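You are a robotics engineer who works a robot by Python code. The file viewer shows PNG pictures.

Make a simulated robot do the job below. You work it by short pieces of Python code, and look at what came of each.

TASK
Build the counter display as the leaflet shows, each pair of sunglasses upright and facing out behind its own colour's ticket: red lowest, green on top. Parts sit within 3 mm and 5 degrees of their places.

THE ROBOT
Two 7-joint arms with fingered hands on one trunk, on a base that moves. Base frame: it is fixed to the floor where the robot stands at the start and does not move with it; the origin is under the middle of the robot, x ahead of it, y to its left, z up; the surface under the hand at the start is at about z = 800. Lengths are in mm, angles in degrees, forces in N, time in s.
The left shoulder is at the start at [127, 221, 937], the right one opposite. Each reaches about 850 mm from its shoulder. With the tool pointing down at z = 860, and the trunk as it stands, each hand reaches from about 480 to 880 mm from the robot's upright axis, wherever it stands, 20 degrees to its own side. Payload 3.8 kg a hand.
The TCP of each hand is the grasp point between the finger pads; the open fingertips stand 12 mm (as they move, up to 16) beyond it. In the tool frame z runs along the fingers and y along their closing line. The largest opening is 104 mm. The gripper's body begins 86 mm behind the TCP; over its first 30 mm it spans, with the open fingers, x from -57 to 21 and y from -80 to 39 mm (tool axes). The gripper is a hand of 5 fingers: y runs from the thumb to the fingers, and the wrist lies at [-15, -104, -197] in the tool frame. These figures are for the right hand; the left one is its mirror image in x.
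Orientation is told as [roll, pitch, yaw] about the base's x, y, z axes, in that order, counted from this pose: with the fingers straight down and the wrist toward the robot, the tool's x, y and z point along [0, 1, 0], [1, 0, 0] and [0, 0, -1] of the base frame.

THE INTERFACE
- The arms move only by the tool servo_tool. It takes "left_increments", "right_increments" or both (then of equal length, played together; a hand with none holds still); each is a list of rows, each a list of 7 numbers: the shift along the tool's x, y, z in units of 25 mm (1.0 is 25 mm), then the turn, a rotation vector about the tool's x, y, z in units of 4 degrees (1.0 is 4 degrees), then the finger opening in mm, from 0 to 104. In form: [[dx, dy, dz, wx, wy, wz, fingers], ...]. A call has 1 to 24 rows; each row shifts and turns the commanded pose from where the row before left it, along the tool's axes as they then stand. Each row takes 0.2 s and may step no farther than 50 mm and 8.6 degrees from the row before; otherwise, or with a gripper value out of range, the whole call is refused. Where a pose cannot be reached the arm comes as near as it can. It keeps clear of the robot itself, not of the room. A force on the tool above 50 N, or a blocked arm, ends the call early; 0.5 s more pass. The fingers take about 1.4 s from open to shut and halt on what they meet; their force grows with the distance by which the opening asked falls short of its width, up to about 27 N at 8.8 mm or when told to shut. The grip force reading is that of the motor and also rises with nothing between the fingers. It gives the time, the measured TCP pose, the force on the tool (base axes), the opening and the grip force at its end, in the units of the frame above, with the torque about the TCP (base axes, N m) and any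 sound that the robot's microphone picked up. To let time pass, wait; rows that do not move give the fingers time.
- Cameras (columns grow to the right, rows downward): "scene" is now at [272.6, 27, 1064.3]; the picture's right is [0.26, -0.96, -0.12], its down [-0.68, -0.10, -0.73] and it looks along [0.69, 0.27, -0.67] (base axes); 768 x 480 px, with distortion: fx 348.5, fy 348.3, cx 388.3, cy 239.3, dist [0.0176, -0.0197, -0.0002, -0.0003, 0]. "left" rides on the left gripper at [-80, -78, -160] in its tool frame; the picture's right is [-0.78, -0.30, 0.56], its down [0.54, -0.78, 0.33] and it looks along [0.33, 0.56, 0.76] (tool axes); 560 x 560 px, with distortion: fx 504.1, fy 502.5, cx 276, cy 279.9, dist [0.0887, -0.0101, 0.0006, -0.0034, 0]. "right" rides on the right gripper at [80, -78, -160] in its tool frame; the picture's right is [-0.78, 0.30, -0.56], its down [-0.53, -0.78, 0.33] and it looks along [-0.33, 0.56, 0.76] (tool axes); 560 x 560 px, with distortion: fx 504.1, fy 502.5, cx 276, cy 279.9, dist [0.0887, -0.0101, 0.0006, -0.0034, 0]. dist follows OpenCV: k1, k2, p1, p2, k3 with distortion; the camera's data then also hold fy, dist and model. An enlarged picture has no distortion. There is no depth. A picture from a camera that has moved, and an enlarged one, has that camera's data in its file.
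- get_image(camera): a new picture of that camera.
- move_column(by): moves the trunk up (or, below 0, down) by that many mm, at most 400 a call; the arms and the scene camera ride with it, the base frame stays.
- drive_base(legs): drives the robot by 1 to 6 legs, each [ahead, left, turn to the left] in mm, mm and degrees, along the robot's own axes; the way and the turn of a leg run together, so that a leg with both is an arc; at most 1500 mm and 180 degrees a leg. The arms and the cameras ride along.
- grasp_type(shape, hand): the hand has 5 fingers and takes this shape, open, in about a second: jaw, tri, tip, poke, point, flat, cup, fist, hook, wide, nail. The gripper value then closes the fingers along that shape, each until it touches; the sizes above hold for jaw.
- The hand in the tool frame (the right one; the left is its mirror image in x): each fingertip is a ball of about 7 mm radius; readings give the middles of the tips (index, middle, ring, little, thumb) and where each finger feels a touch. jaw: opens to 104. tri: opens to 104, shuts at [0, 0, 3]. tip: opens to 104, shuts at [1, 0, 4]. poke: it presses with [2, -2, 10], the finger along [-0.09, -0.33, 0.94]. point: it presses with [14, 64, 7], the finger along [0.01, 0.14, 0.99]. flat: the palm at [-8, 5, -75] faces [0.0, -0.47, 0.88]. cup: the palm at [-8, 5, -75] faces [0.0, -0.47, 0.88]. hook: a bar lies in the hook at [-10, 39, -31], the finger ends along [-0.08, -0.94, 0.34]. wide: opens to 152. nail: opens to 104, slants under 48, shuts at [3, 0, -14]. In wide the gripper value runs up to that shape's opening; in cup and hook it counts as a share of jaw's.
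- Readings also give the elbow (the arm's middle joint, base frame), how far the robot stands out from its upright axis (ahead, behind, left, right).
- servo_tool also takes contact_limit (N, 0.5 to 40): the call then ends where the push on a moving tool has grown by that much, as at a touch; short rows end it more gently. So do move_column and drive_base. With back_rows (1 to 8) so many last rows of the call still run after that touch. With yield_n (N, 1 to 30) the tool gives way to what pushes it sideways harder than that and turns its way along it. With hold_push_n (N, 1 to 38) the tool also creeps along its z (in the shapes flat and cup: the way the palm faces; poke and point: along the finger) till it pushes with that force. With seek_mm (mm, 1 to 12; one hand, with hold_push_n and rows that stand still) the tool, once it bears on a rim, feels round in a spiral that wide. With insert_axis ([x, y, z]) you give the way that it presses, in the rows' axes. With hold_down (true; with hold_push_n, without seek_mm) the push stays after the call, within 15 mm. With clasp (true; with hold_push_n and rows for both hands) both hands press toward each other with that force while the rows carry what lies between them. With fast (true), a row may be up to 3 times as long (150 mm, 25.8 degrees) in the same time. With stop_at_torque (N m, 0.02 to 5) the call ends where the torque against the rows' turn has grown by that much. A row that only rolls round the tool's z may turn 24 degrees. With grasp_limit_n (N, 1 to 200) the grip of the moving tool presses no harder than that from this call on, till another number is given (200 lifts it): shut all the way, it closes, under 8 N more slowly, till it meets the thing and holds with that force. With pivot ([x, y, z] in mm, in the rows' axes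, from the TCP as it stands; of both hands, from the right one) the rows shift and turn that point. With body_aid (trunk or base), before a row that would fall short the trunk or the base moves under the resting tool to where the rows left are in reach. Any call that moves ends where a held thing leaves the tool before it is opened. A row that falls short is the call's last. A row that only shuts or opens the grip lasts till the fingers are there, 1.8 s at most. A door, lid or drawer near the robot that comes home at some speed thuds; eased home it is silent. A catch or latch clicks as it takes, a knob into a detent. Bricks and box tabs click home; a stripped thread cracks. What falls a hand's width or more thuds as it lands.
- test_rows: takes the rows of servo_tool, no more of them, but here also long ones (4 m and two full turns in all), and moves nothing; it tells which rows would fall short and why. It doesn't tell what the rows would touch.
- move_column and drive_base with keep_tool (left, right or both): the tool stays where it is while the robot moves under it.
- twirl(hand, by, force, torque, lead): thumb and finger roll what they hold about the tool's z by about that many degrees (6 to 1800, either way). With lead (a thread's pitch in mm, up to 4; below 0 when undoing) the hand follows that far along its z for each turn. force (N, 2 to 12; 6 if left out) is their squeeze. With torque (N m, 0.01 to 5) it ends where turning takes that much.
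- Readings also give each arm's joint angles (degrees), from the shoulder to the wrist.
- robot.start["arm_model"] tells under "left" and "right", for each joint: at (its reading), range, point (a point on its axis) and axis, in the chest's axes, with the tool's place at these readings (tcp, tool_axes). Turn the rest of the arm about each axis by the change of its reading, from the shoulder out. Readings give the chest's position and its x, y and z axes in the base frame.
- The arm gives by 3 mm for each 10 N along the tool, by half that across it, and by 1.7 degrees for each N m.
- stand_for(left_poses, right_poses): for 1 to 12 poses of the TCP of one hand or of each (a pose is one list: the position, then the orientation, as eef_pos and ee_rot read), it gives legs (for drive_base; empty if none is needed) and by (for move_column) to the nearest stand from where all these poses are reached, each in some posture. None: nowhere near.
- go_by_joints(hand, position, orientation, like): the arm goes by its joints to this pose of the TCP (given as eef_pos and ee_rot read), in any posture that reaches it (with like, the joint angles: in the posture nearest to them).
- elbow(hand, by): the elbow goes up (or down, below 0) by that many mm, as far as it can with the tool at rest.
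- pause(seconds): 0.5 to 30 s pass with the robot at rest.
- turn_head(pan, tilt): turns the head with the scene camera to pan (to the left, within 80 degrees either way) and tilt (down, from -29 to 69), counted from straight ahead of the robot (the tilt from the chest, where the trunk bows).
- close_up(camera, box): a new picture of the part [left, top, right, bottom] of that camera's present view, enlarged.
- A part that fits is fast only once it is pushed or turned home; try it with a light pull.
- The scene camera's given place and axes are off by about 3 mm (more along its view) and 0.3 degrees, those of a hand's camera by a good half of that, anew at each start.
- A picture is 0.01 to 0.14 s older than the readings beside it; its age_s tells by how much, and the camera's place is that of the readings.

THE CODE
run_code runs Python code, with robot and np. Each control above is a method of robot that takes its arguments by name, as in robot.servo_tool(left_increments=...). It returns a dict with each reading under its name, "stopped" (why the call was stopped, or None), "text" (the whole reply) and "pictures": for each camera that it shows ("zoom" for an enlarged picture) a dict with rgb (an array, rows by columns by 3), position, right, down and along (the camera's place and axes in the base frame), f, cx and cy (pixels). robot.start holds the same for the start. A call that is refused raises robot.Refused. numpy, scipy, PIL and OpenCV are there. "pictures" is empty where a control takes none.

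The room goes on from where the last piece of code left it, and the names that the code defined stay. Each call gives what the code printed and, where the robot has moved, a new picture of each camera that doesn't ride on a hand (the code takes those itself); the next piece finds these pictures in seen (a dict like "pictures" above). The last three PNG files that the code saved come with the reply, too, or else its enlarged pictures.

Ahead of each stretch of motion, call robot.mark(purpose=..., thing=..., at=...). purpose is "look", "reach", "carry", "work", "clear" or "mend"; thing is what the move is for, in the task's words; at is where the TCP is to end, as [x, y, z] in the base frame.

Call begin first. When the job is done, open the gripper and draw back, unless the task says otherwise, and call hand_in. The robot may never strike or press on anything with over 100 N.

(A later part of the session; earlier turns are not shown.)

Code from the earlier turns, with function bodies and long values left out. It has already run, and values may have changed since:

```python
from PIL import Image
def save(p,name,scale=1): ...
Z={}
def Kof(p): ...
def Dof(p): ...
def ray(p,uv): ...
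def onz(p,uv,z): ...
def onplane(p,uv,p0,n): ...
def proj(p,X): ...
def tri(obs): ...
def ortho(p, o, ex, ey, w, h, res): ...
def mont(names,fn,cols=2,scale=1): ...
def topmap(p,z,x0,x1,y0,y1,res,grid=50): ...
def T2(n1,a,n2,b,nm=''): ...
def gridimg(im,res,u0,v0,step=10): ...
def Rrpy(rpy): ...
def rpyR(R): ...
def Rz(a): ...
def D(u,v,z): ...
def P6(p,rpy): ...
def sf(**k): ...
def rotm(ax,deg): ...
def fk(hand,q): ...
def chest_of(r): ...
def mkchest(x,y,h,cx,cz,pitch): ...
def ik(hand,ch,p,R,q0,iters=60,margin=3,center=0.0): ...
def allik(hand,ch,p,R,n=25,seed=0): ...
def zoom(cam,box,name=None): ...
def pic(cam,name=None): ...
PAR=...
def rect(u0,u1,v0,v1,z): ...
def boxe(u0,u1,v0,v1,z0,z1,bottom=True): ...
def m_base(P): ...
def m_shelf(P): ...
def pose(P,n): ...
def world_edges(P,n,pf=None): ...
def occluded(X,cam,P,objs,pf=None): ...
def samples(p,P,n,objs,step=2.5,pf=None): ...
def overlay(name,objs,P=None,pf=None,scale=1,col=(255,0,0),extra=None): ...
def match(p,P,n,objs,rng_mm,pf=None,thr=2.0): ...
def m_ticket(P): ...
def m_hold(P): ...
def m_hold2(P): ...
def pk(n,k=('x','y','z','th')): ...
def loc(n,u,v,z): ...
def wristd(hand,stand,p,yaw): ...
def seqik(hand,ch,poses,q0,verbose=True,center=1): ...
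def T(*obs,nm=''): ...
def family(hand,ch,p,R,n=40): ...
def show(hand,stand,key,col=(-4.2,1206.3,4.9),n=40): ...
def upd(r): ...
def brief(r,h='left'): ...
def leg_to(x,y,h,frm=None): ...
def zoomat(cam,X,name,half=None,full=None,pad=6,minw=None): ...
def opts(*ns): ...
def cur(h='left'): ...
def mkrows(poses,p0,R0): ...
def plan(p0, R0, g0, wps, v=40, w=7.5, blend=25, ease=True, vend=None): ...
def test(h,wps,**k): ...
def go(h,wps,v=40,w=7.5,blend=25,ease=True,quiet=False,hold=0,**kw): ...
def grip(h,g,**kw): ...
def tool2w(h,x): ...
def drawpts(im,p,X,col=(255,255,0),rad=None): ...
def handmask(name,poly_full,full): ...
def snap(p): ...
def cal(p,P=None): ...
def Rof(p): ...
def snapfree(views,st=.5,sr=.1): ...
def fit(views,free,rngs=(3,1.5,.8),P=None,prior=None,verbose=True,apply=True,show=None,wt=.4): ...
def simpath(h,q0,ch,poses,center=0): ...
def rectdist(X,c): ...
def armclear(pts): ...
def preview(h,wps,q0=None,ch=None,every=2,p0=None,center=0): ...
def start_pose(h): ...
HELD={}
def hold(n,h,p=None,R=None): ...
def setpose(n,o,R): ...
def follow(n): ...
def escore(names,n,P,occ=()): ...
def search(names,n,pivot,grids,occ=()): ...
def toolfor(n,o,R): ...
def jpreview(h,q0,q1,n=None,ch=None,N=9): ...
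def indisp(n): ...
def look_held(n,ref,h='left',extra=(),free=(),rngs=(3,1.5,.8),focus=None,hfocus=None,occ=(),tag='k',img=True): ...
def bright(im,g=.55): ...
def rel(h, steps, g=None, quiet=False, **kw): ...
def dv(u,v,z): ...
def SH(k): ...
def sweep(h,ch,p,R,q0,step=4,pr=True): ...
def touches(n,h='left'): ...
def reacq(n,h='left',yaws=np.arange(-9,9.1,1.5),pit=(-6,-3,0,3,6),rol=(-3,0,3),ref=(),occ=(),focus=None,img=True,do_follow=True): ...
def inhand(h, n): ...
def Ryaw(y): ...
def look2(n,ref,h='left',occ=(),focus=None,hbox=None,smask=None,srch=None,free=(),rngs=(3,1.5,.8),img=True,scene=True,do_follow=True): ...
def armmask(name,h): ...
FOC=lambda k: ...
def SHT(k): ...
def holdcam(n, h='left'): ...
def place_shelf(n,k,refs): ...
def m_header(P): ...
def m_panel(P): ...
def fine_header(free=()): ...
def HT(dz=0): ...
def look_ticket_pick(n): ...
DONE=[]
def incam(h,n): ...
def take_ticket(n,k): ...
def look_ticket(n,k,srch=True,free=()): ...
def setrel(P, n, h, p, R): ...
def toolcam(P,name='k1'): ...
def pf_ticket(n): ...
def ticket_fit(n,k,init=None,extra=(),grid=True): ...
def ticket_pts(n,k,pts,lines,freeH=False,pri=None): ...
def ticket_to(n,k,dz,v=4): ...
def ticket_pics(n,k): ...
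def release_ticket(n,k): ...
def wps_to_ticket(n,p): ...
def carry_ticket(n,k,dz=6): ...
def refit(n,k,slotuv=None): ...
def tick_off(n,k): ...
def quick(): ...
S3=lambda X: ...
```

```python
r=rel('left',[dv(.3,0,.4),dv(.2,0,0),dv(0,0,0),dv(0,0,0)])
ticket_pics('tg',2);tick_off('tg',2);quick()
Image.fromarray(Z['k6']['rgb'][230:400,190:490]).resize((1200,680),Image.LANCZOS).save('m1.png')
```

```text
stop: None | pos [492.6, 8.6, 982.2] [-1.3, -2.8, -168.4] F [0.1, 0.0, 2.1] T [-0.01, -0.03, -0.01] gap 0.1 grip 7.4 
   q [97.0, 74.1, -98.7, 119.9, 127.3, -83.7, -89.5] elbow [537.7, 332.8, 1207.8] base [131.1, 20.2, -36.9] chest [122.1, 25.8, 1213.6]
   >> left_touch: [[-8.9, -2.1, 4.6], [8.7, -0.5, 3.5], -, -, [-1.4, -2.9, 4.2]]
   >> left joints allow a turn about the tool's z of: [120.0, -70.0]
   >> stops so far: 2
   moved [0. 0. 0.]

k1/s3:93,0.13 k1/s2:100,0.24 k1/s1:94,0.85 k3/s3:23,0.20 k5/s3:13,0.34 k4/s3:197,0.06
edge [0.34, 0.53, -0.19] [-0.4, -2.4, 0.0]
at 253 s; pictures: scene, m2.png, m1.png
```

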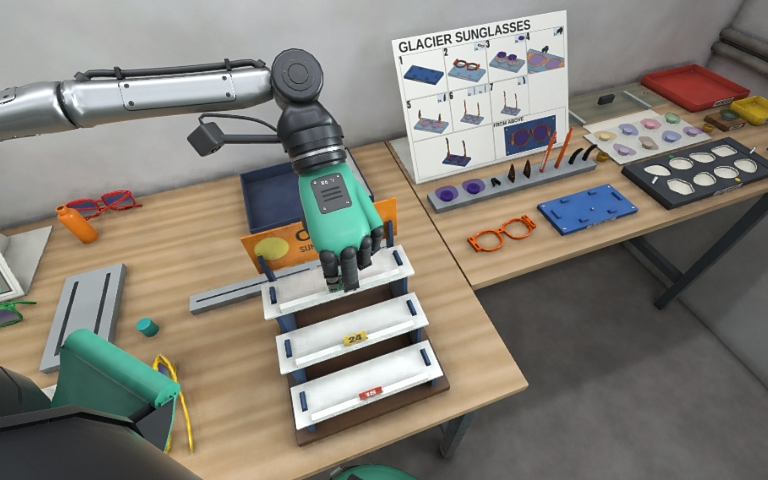

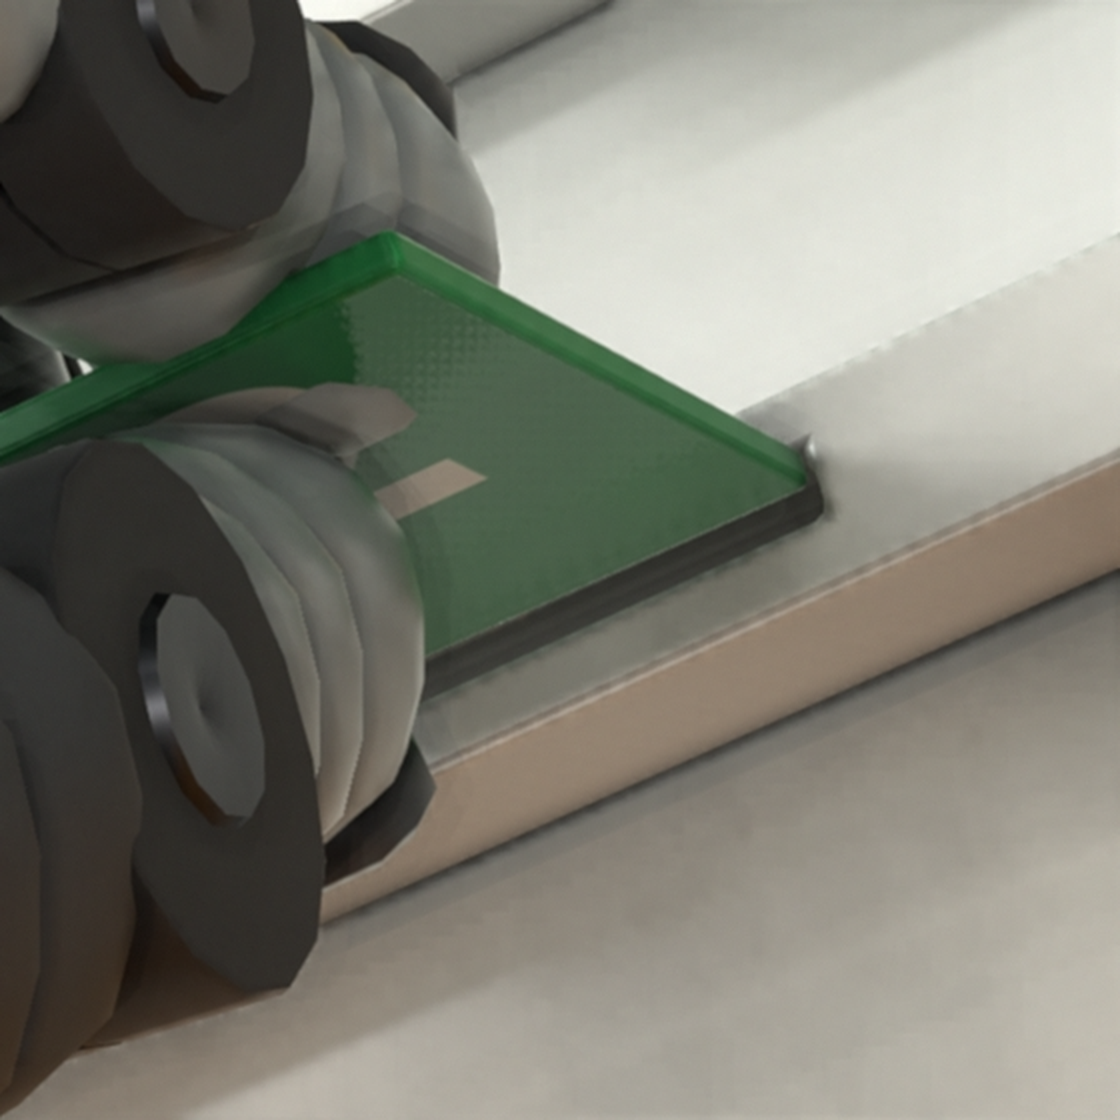

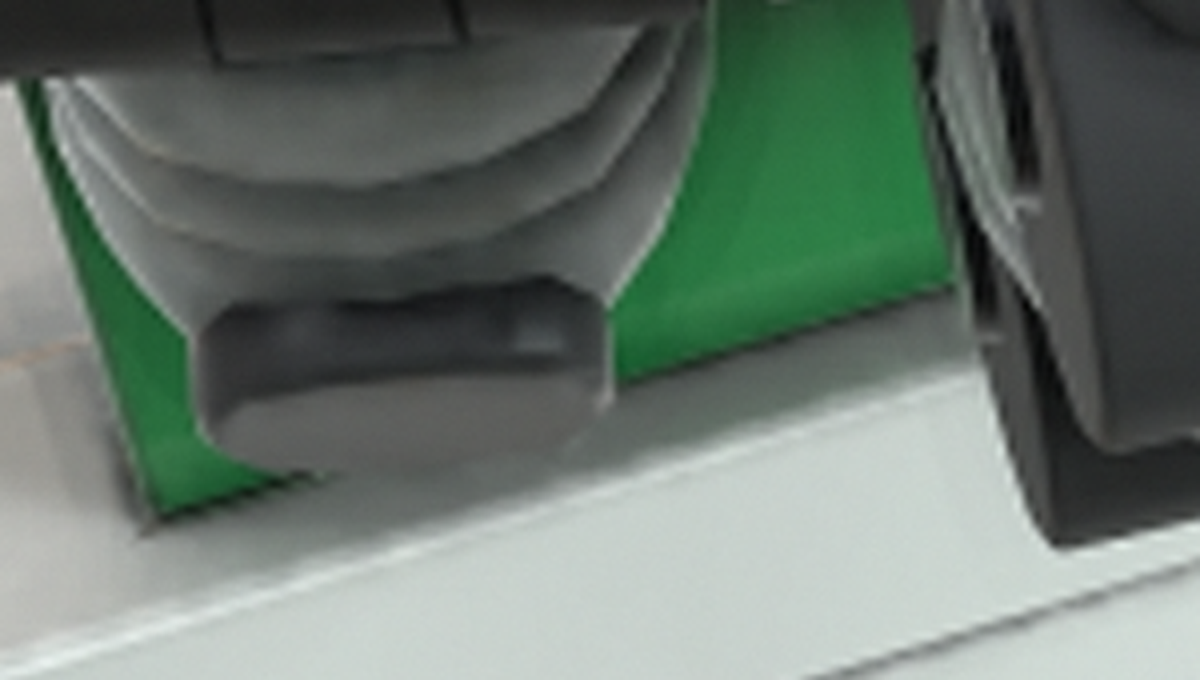

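```python
r=rel('left',[dv(.3,-.3,.6),dv(0,0,0),dv(0,0,0)])
ticket_pics('tg',2);tick_off('tg',2);quick()
Image.fromarray(Z['k6']['rgb'][230:400,190:490]).resize((1200,680),Image.LANCZOS).save('m1.png')
```

```text
stop: None | pos [493.9, 7.9, 982.3] [-1.3, -2.8, -168.4] F [0.1, -0.8, -1.3] T [0.01, 0.04, 0.01] gap 0.1 grip 7.5 
   q [97.0, 74.1, -98.6, 119.9, 127.4, -83.8, -89.5] elbow [537.7, 332.8, 1207.8] base [131.2, 20.2, -36.9] chest [122.3, 25.8, 1213.6]
   >> left_touch: [[-9.0, -1.5, 4.4], [9.6, 0.2, 3.3], -, -, [-1.1, -3.5, 2.8]]
   >> left joints allow a turn about the tool's z of: [120.0, -70.0]
   >> stops so far: 2
   moved [ 1.2 -0.9  0.1]

k1/s3:89,0.10 k1/s2:100,0.26 k1/s1:94,0.93 k3/s3:16,0.20 k5/s3:10,0.22 k4/s3:195,0.07
edge [0.6, 0.32, 0.45] [-0.3, -2.4, -0.0]
at 254 s; pictures: scene, m2.png, m1.png
```

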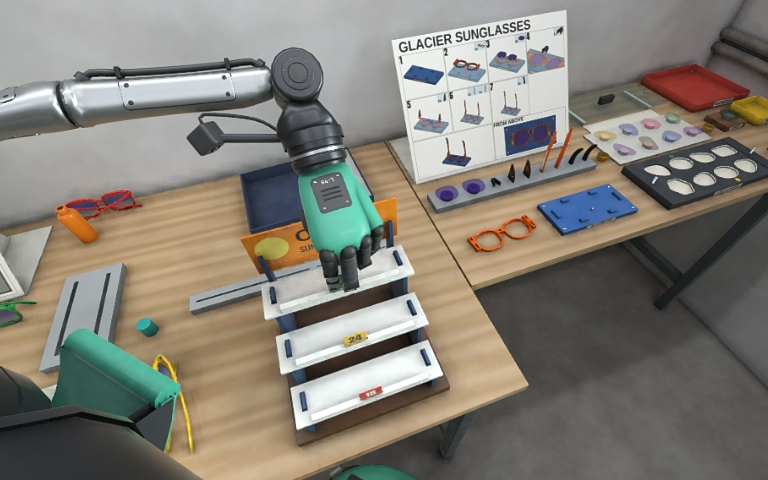

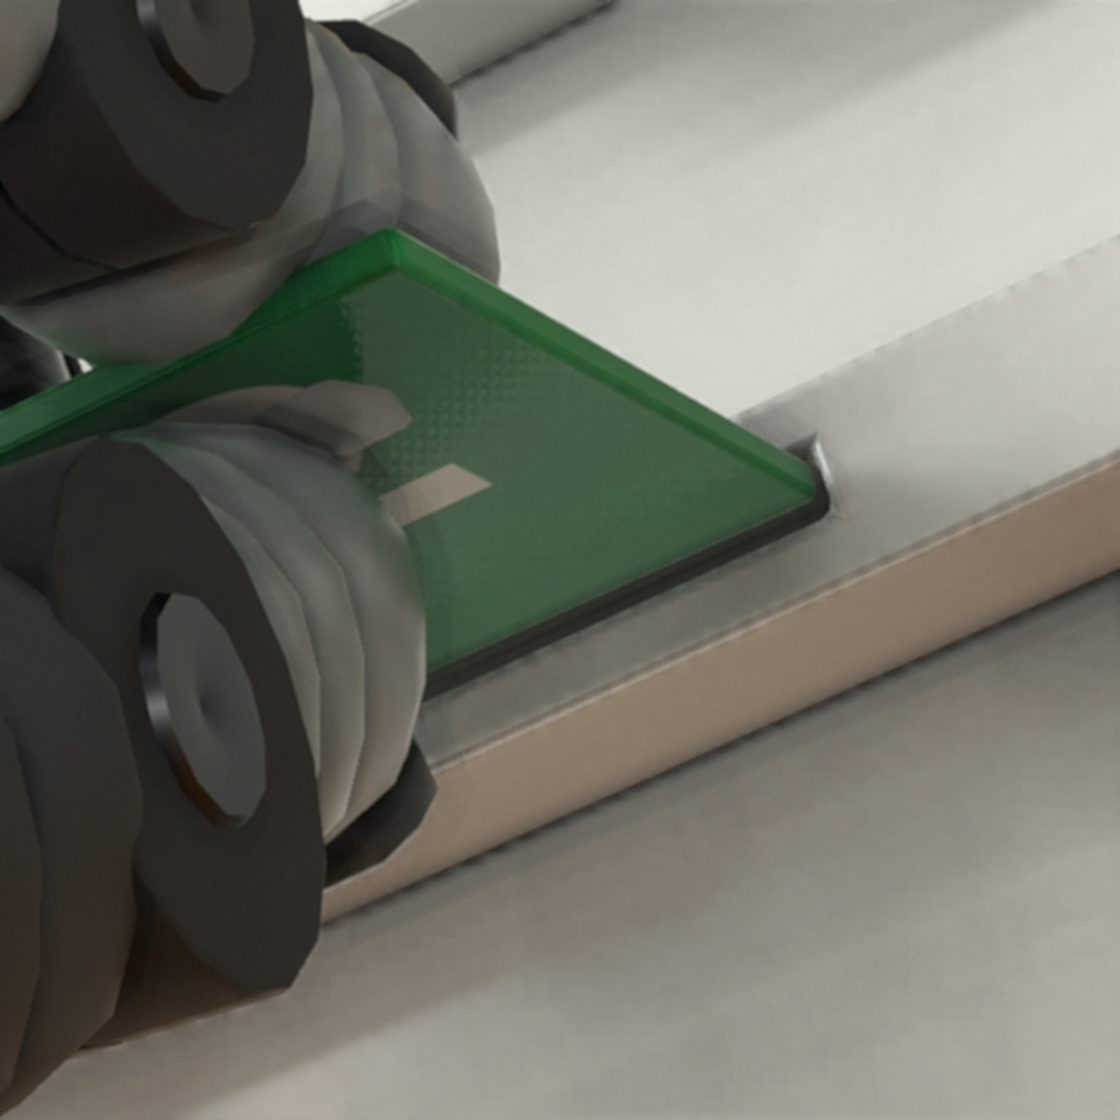

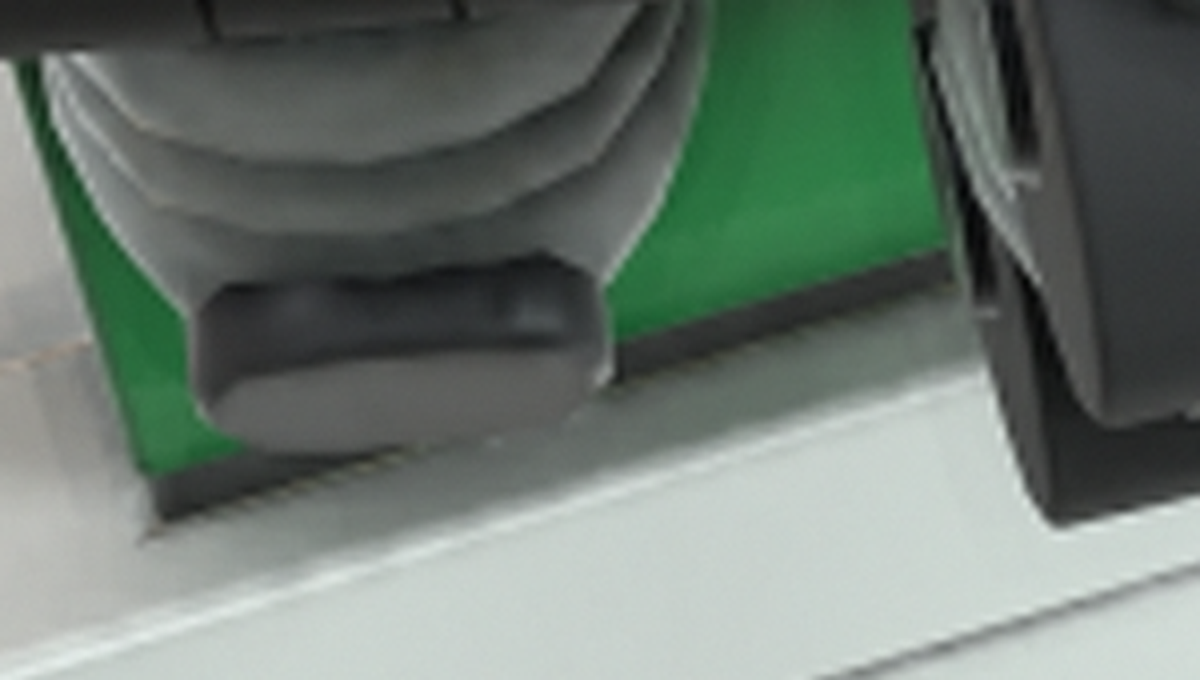

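```python
r=rel('left',[dv(-.1,-.2,-.8),dv(-.1,0,-1),dv(0,0,-1.2),dv(0,0,-1.4),dv(0,0,-1.5),dv(0,0,-1.4),dv(0,0,-1.2),dv(0,0,-1),dv(0,0,-.7),dv(0,0,0)],contact_limit=4)
ticket_pics('tg',2);tick_off('tg',2);quick()
```

```text
stop: None | pos [492.6, 8.1, 972.8] [-1.3, -2.8, -168.4] F [-0.3, 0.0, 0.4] T [0.0, -0.01, -0.02] gap 0.1 grip 7.0 
   q [95.9, 73.9, -99.1, 119.5, 126.5, -83.0, -90.3] elbow [539.4, 330.1, 1208.3] base [131.1, 20.2, -36.9] chest [122.2, 25.8, 1213.6]
   >> left_touch: [[-7.5, -1.3, 3.8], [9.5, 0.4, 3.2], -, -, [-0.9, -1.6, 3.7]]
   >> left joints allow a turn about the tool's z of: [120.0, -70.0]
   >> stops so far: 2
   moved [-1.3  0.4 -9.5]

k1/s3:64,0.10 k1/s2:100,0.19 k1/s1:92,0.78 k3/s3:18,0.07 k5/s3:12,0.10 k4/s3:189,0.07
edge [0.71, 0.34, -9.29] [-0.4, -2.5, -0.1]
at 256 s; pictures: scene, m1.png, m2.png
```

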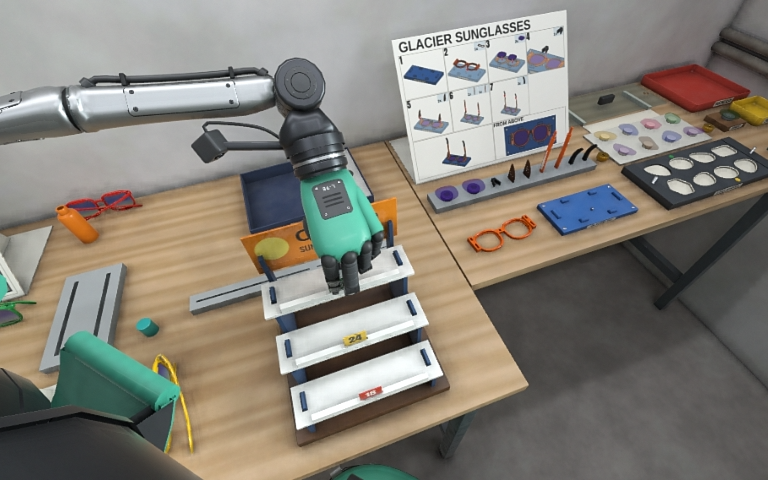

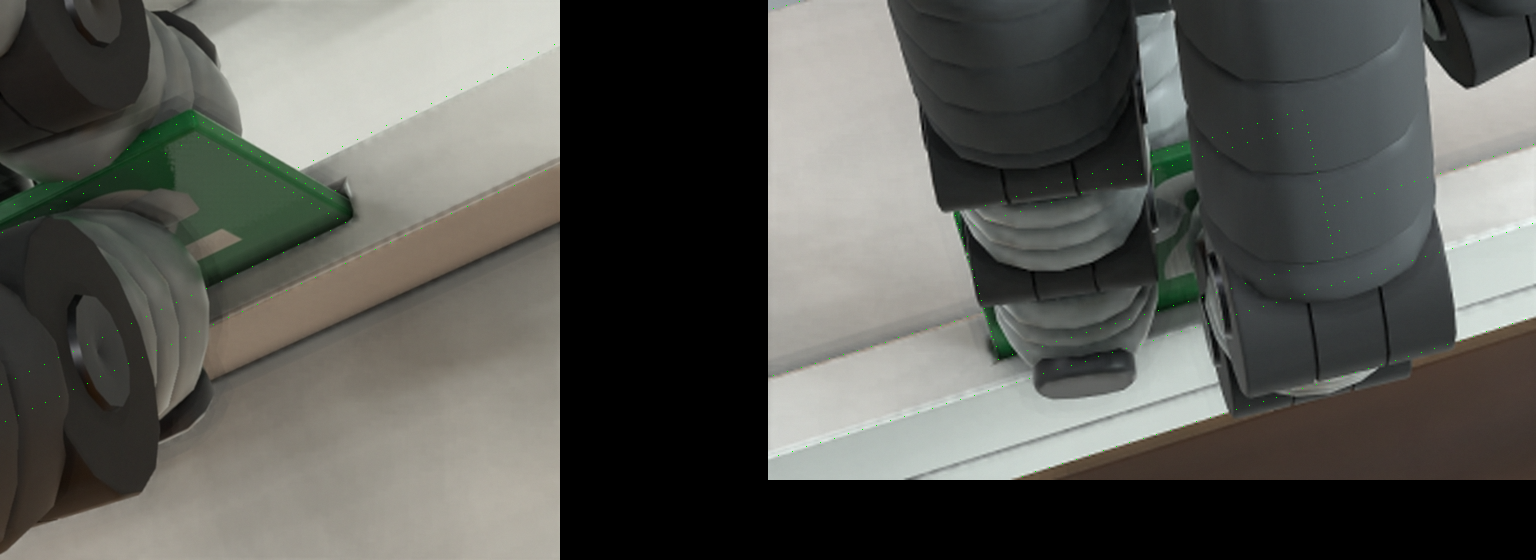

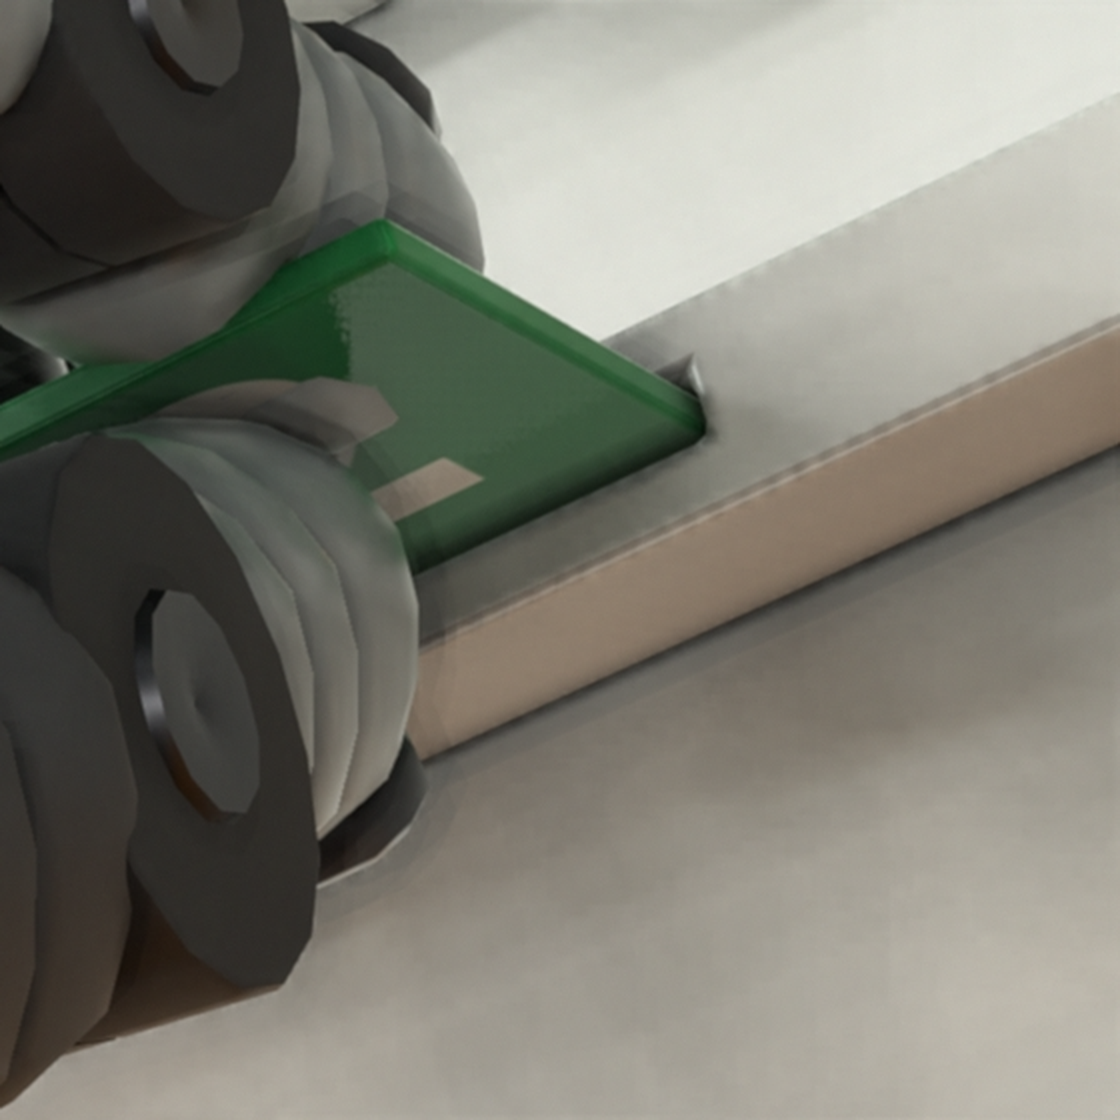

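```python
os_,Rs=pose(PAR,'s3');setpose('tg',os_+Rs@[4,0,.5+PAR['iH']],Rs);HELD.pop('tg',None)
(DONE.add if isinstance(DONE,set) else DONE.append)('tg')
zoom('scene',[45,175,165,250],'r6');zoom('scene',[0,280,96,340],'g6')
for n in ['a4','b2','d2','y5','a7','b3','bl4','cl1','r5','e2','b4','bl3','a1','r6','g6']: print(n,Z[n]['cam'],Z[n]['rgb'].shape,np.round(Z[n]['position']),round(Z[n]['f']))
mont(['a4','b2','d2','y5'],'m1.png');mont(['a7','b3','bl4','r5','e2','r6'],'m2.png');mont(['b4','bl3','a1','g6'],'m3.png')
```

```text
a4 scene (480, 768, 3) [ 273.   27. 1064.] 882
b2 scene (480, 768, 3) [ 245.   78. 1102.] 982
d2 scene (480, 768, 3) [ 110.   34. 1334.] 1576
y5 scene (480, 768, 3) [ 227.  167. 1338.] 1596
a7 scene (480, 768, 3) [ 273.   27. 1064.] 1290
b3 scene (480, 768, 3) [ 245.   78. 1102.] 2984
bl4 left (560, 560, 3) [ 346.  316. 1288.] 2366
cl1 left (560, 560, 3) [ 346.  316. 1288.] 2839
r5 scene (480, 768, 3) [ 227.  167. 1338.] 2390
e2 scene (480, 768, 3) [ 242.  116. 1334.] 1014
b4 scene (480, 768, 3) [ 245.   78. 1102.] 2978
bl3 left (560, 560, 3) [ 346.  316. 1288.] 2570
a1 scene (480, 768, 3) [ 273.   27. 1064.] 794
r6 scene (480, 768, 3) [ 235.  -15. 1340.] 2204
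g6 scene (480, 768, 3) [ 235.  -15. 1340.] 2637
at 256 s; pictures: m1.png, m2.png, m3.png
```

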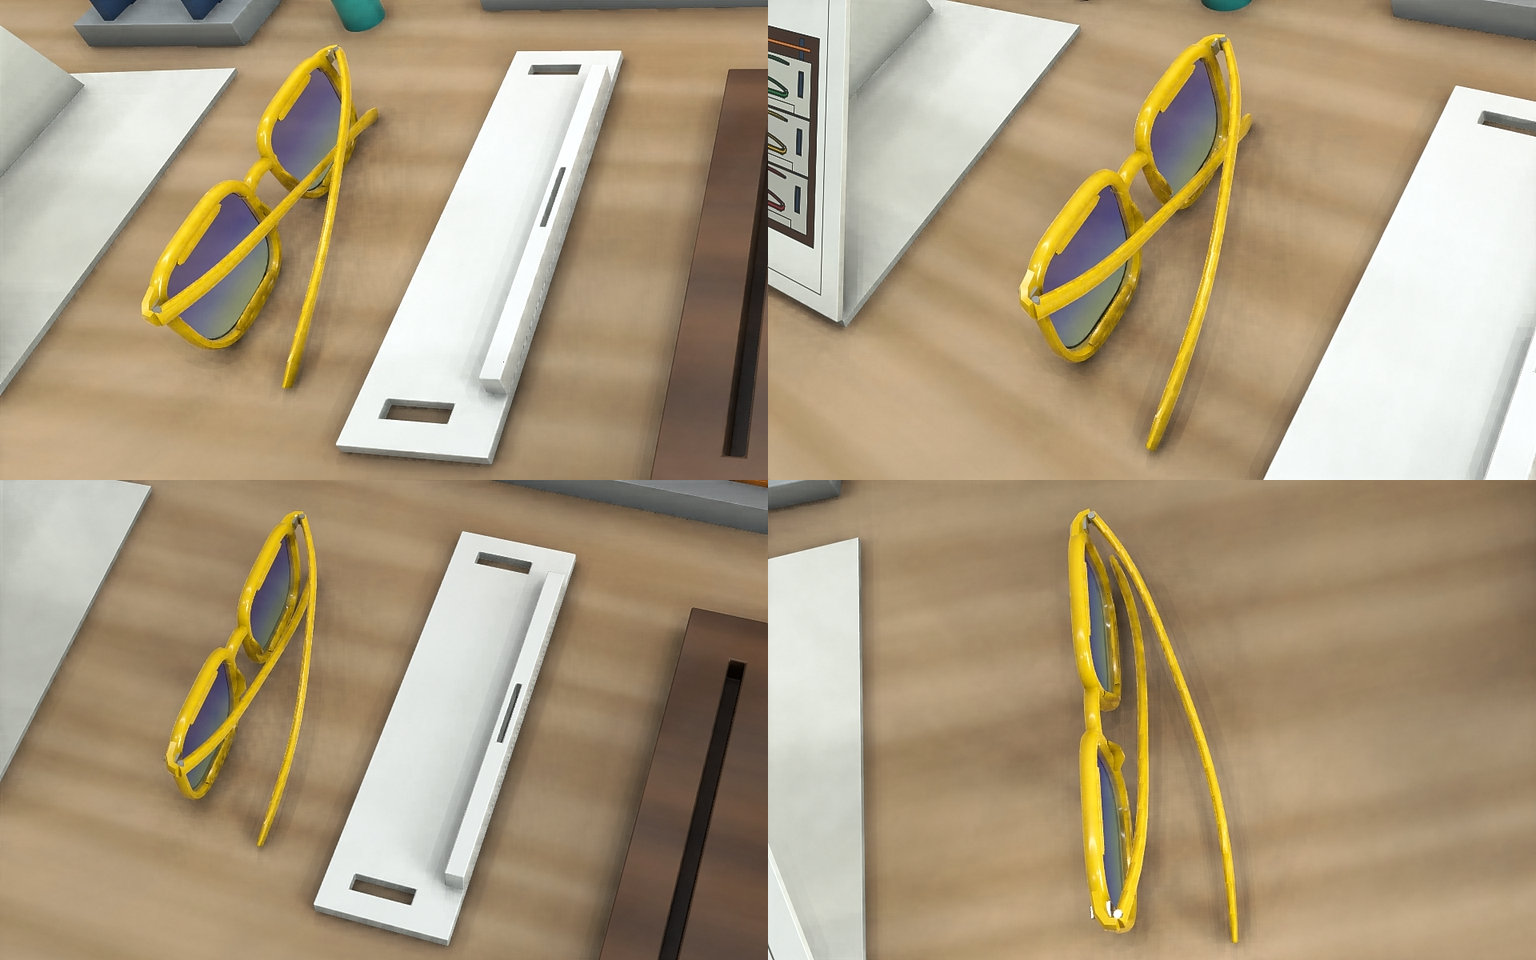

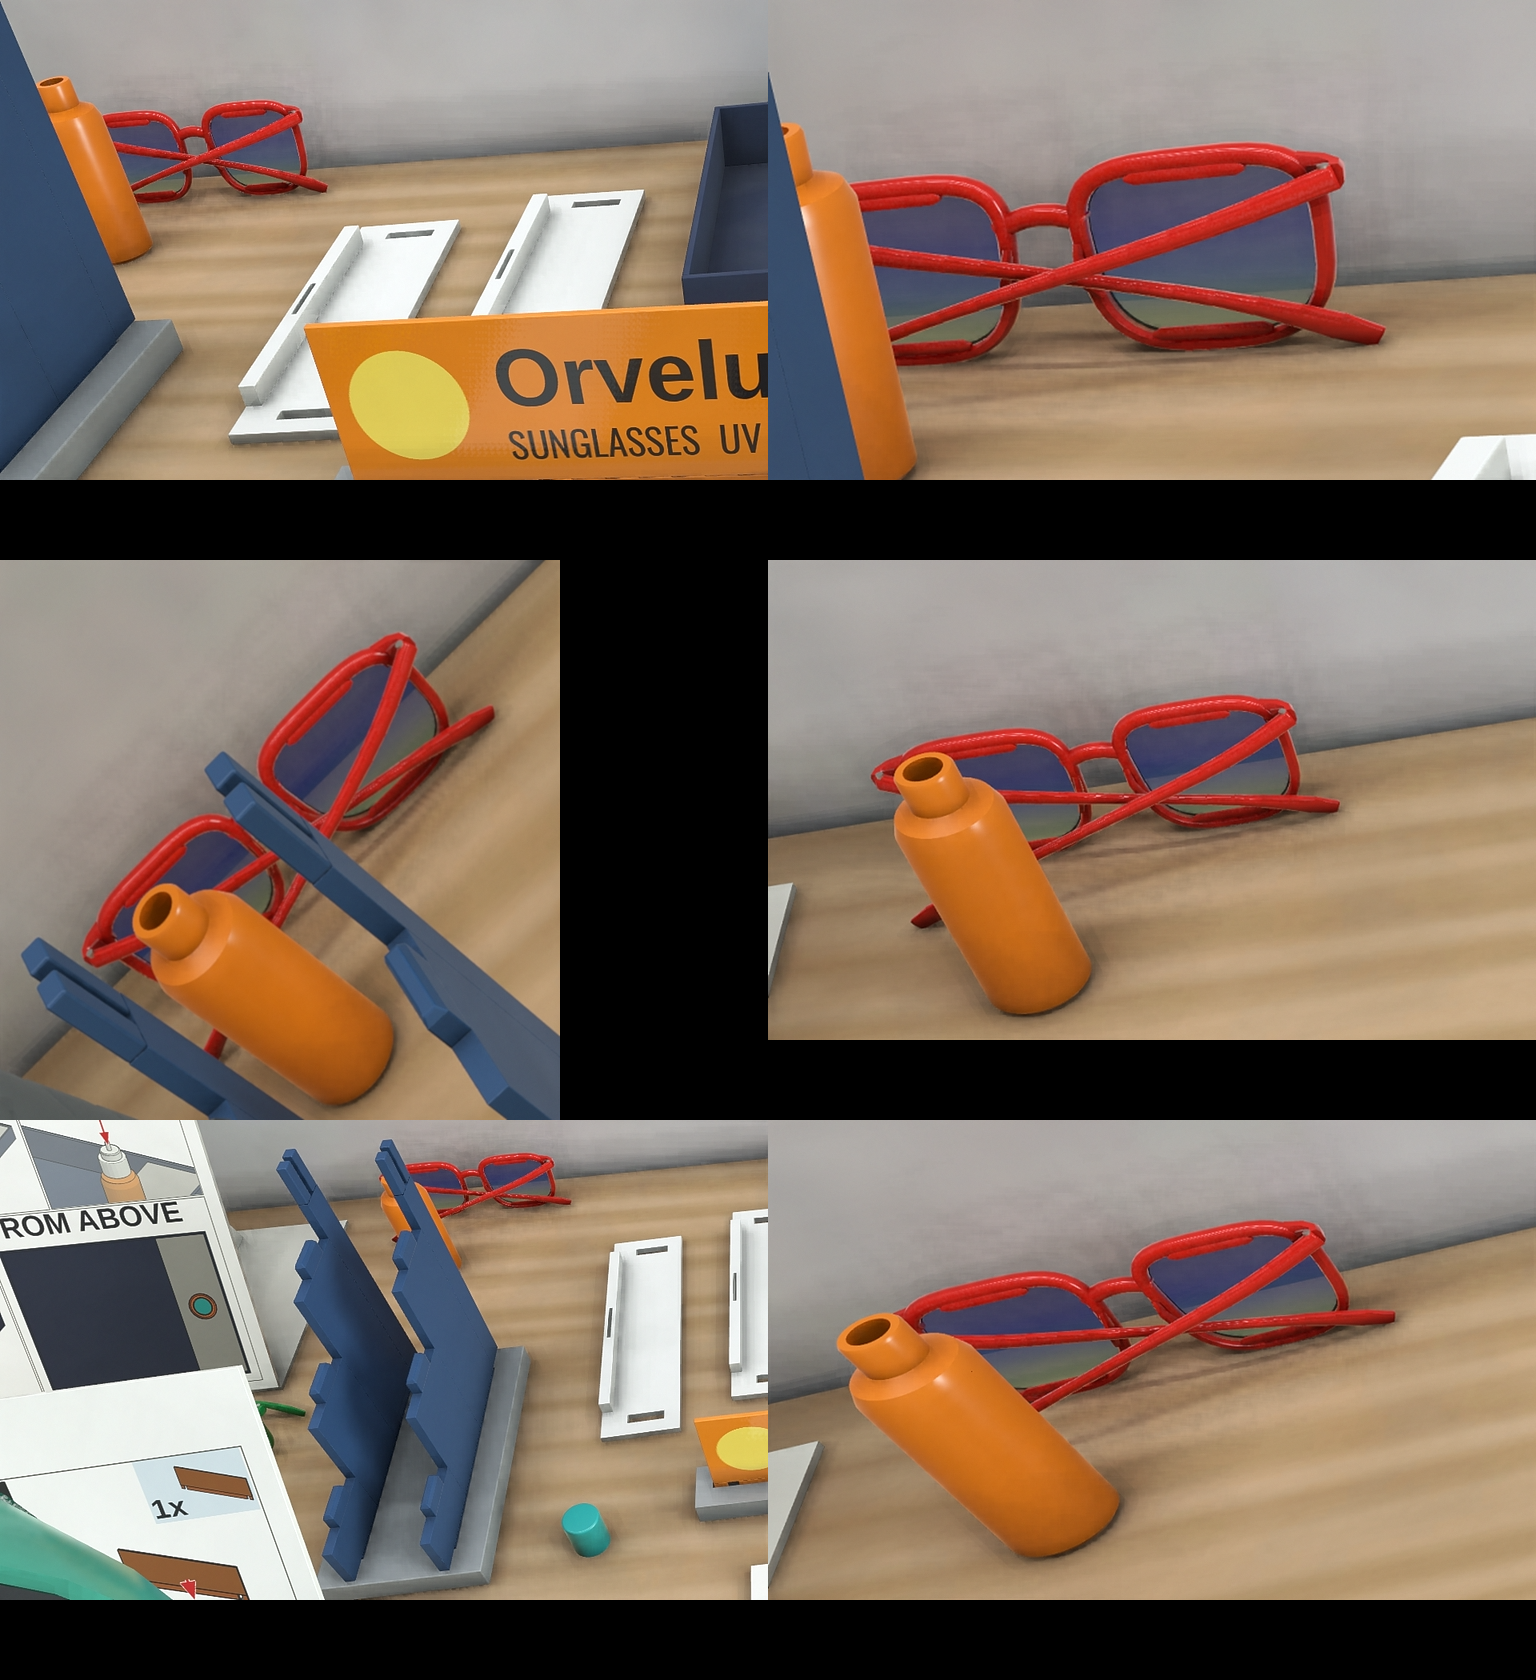

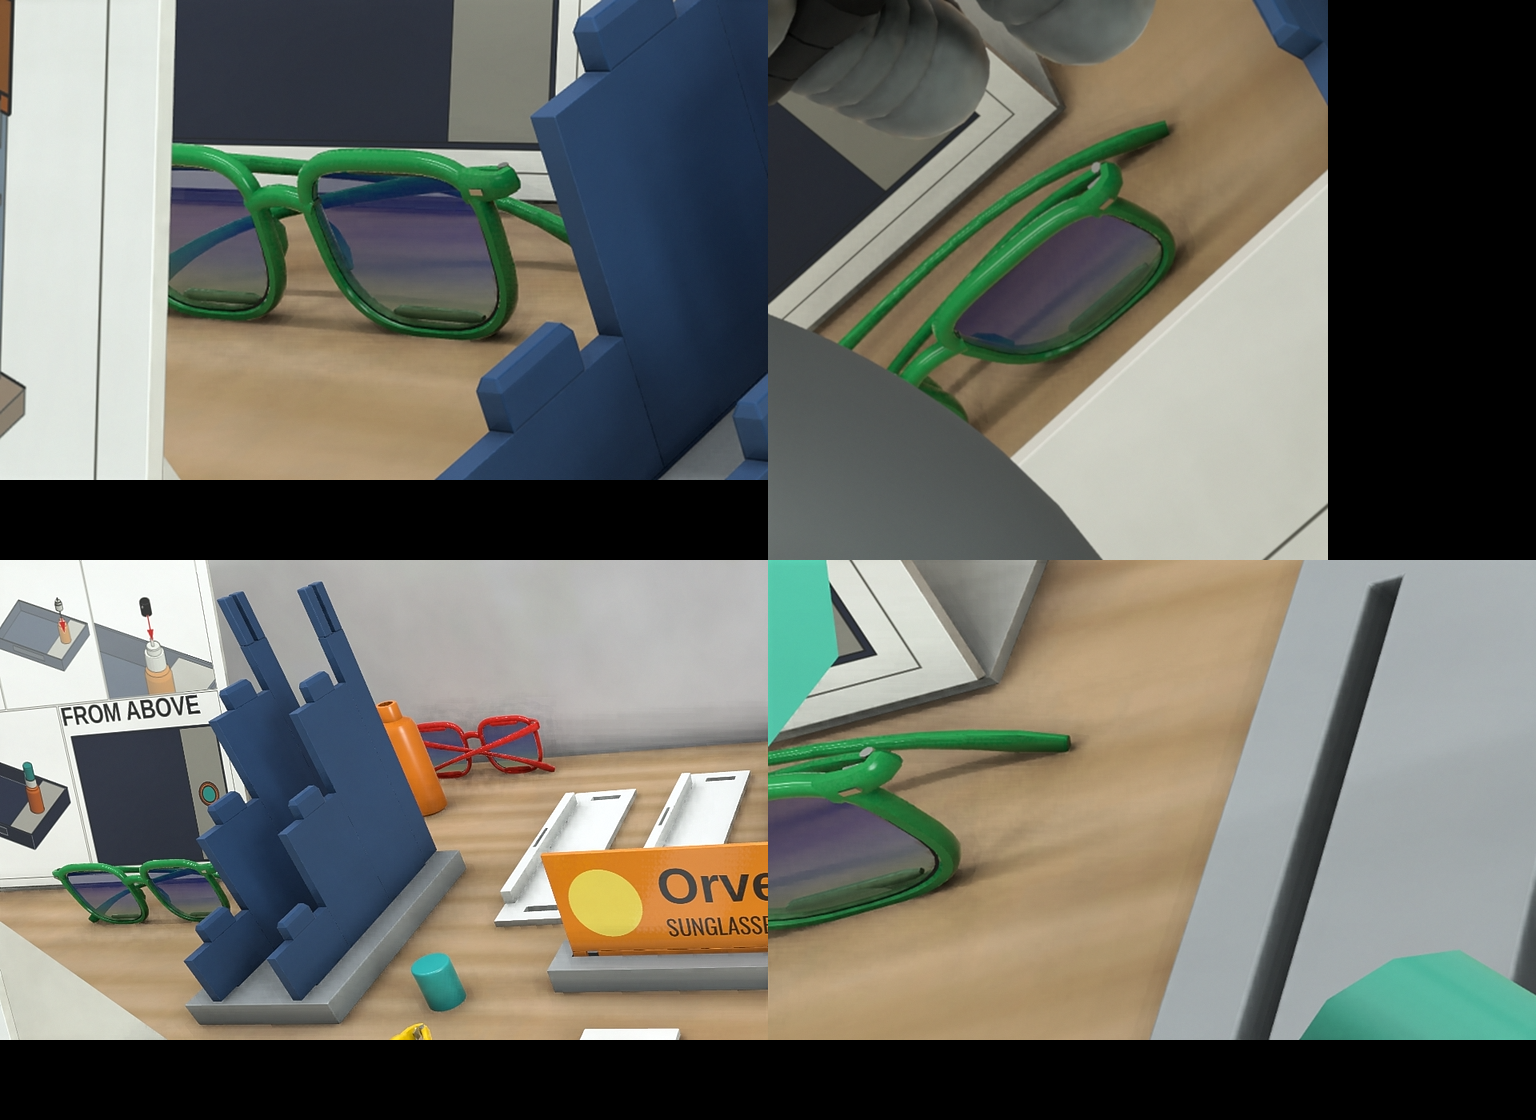

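```python
L=Image.open('/workdir/runs/start0/leaf.png');print(L.size)
L.resize((L.width*3//5,L.height*3//5),Image.LANCZOS).save('m1.png')
L.crop((1800,1150,2516,1816)).resize((1432,1332),Image.LANCZOS).save('m2.png')
print([ (k,Z[k]['cam'],np.round(Z[k]['position']).tolist(),round(Z[k]['f'])) for k in Z])
```

```text
(2516, 1816)
[('a1', 'scene', [273.0, 27.0, 1064.0], 794), ('a2', 'scene', [273.0, 27.0, 1064.0], 1340), ('a3', 'scene', [273.0, 27.0, 1064.0], 1341), ('a4', 'scene', [273.0, 27.0, 1064.0], 882), ('a5', 'scene', [273.0, 27.0, 1064.0], 698), ('a6', 'scene', [273.0, 27.0, 1064.0], 633), ('a7', 'scene', [273.0, 27.0, 1064.0], 1290), ('lf0', 'scene', [245.0, 78.0, 1102.0], 599), ('lf1', 'scene', [245.0, 78.0, 1102.0], 1338), ('lf2', 'scene', [245.0, 78.0, 1102.0], 1157), ('b1', 'scene', [245.0, 78.0, 1102.0], 881), ('b2', 'scene', [245.0, 78.0, 1102.0], 982), ('b3', 'scene', [245.0, 78.0, 1102.0], 2984), ('b4', 'scene', [245.0, 78.0, 1102.0], 2978), ('b5', 'scene', [245.0, 78.0, 1102.0], 1380), ('bl1', 'left', [346.0, 316.0, 1288.0], 1015), ('bl2', 'left', [346.0, 316.0, 1288.0], 1304), ('bl3', 'left', [346.0, 316.0, 1288.0], 2570), ('bl4', 'left', [346.0, 316.0, 1288.0], 2366), ('br1', 'right', [411.0, -6.0, 1192.0], 1266), ('br2', 'right', [411.0, -6.0, 1192.0], 1032), ('c1', 'scene', [245.0, 78.0, 1102.0], 2091), ('c2', 'scene', [245.0, 78.0, 1102.0], 2091), ('c3', 'scene', [245.0, 78.0, 1102.0], 2093), ('cl1', 'left', [346.0, 316.0, 1288.0], 2839), ('cl2', 'left', [346.0, 316.0, 1288.0], 2826), ('cl3', 'left', [346.0, 316.0, 1288.0], 2562), ('cl4', 'left', [346.0, 316.0, 1288.0], 2819), ('d1', 'scene', [110.0, 34.0, 1334.0], 1116), ('d2', 'scene', [110.0, 34.0, 1334.0], 1576), ('d3', 'scene', [110.0, 34.0, 1334.0], 1220), ('d4', 'scene', [110.0, 34.0, 1334.0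], 1243), ('d5', 'scene', [110.0, 34.0, 1334.0], 2093), ('e1', 'scene', [242.0, 116.0, 1334.0], 1064), ('e2', 'scene', [242.0, 116.0, 1334.0], 1014), ('e3', 'scene', [242.0, 116.0, 1334.0], 1182), ('e4', 'scene', [242.0, 116.0, 1334.0], 1780), ('e5', 'scene', [242.0, 116.0, 1334.0], 2091), ('e6', 'scene', [242.0, 116.0, 1334.0], 2091), ('el', 'left', [574.0, 276.0, 1518.0], 504), ('er', 'right', [500.0, -44.0, 1423.0], 504), ('f1', 'left', [595.0, 506.0, 1180.0], 504), ('fs1', 'scene', [241.0, 117.0, 1335.0], 348), ('f2', 'scene', [241.0, 117.0, 1335.0], 1012), ('f3', 'scene', [241.0, 117.0, 1335.0], 2086), ('f4', 'left', [595.0, 506.0, 1180.0], 1181), ('f5', 'left', [595.0, 506.0, 1180.0], 635), ('f6', 'left', [595.0, 506.0, 1180.0], 1079), ('f7', 'left', [595.0, 506.0, 1180.0], 1394), ('g1', 'left', [592.0, 504.0, 1126.0], 504), ('gs1', 'scene', [240.0, 117.0, 1337.0], 348), ('g2', 'scene', [240.0, 117.0, 1337.0], 1494), ('h1', 'left', [594.0, 507.0, 1091.0], 504), ('h2', 'scene', [240.0, 117.0, 1337.0], 1046), ('i1', 'left', [593.0, 505.0, 1181.0], 504), ('i2', 'scene', [241.0, 117.0, 1337.0], 926), ('j1', 'left', [450.0, 23.0, 1110.0], 504), ('j2', 'scene', [240.0, 117.0, 1339.0], 787), ('k1', 'left', [561.0, 98.0, 1131.0], 504), ('k2', 'scene', [234.0, -15.0, 1343.0], 1008), ('k3', 'left', [561.0, 98.0, 1131.0], 1419), ('k4', 'scene', [235.0, -15.0, 1340.0], 1616), ('k5', 'left', [561.0, 98.0, 1131.0], 2830), ('k6', 'scene', [235.0, -15.0, 1340.0], 5296), ('l1', 'left', [583.0, 558.0, 1130.0], 504), ('l2', 'scene', [240.0, 117.0, 1337.0], 742), ('l3', 'scene', [240.0, 117.0, 1337.0], 1042), ('m1', 'left', [677.0, 429.0, 990.0], 504), ('m2', 'left', [677.0, 429.0, 990.0], 798), ('m3', 'scene', [240.0, 117.0, 1338.0], 1799), ('n1', 'scene', [227.0, 167.0, 1338.0], 3344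), ('n2', 'scene', [227.0, 167.0, 1338.0], 3344), ('n3', 'left', [633.0, 101.0, 1175.0], 2842), ('n4', 'left', [633.0, 101.0, 1175.0], 2865), ('y5', 'scene', [227.0, 167.0, 1338.0], 1596), ('r5', 'scene', [227.0, 167.0, 1338.0], 2390), ('k7', 'scene', [235.0, -16.0, 1338.0], 5296), ('r6', 'scene', [235.0, -15.0, 1340.0], 2204), ('g6', 'scene', [235.0, -15.0, 1340.0], 2637)]
at 256 s; pictures: m1.png, m2.png
```

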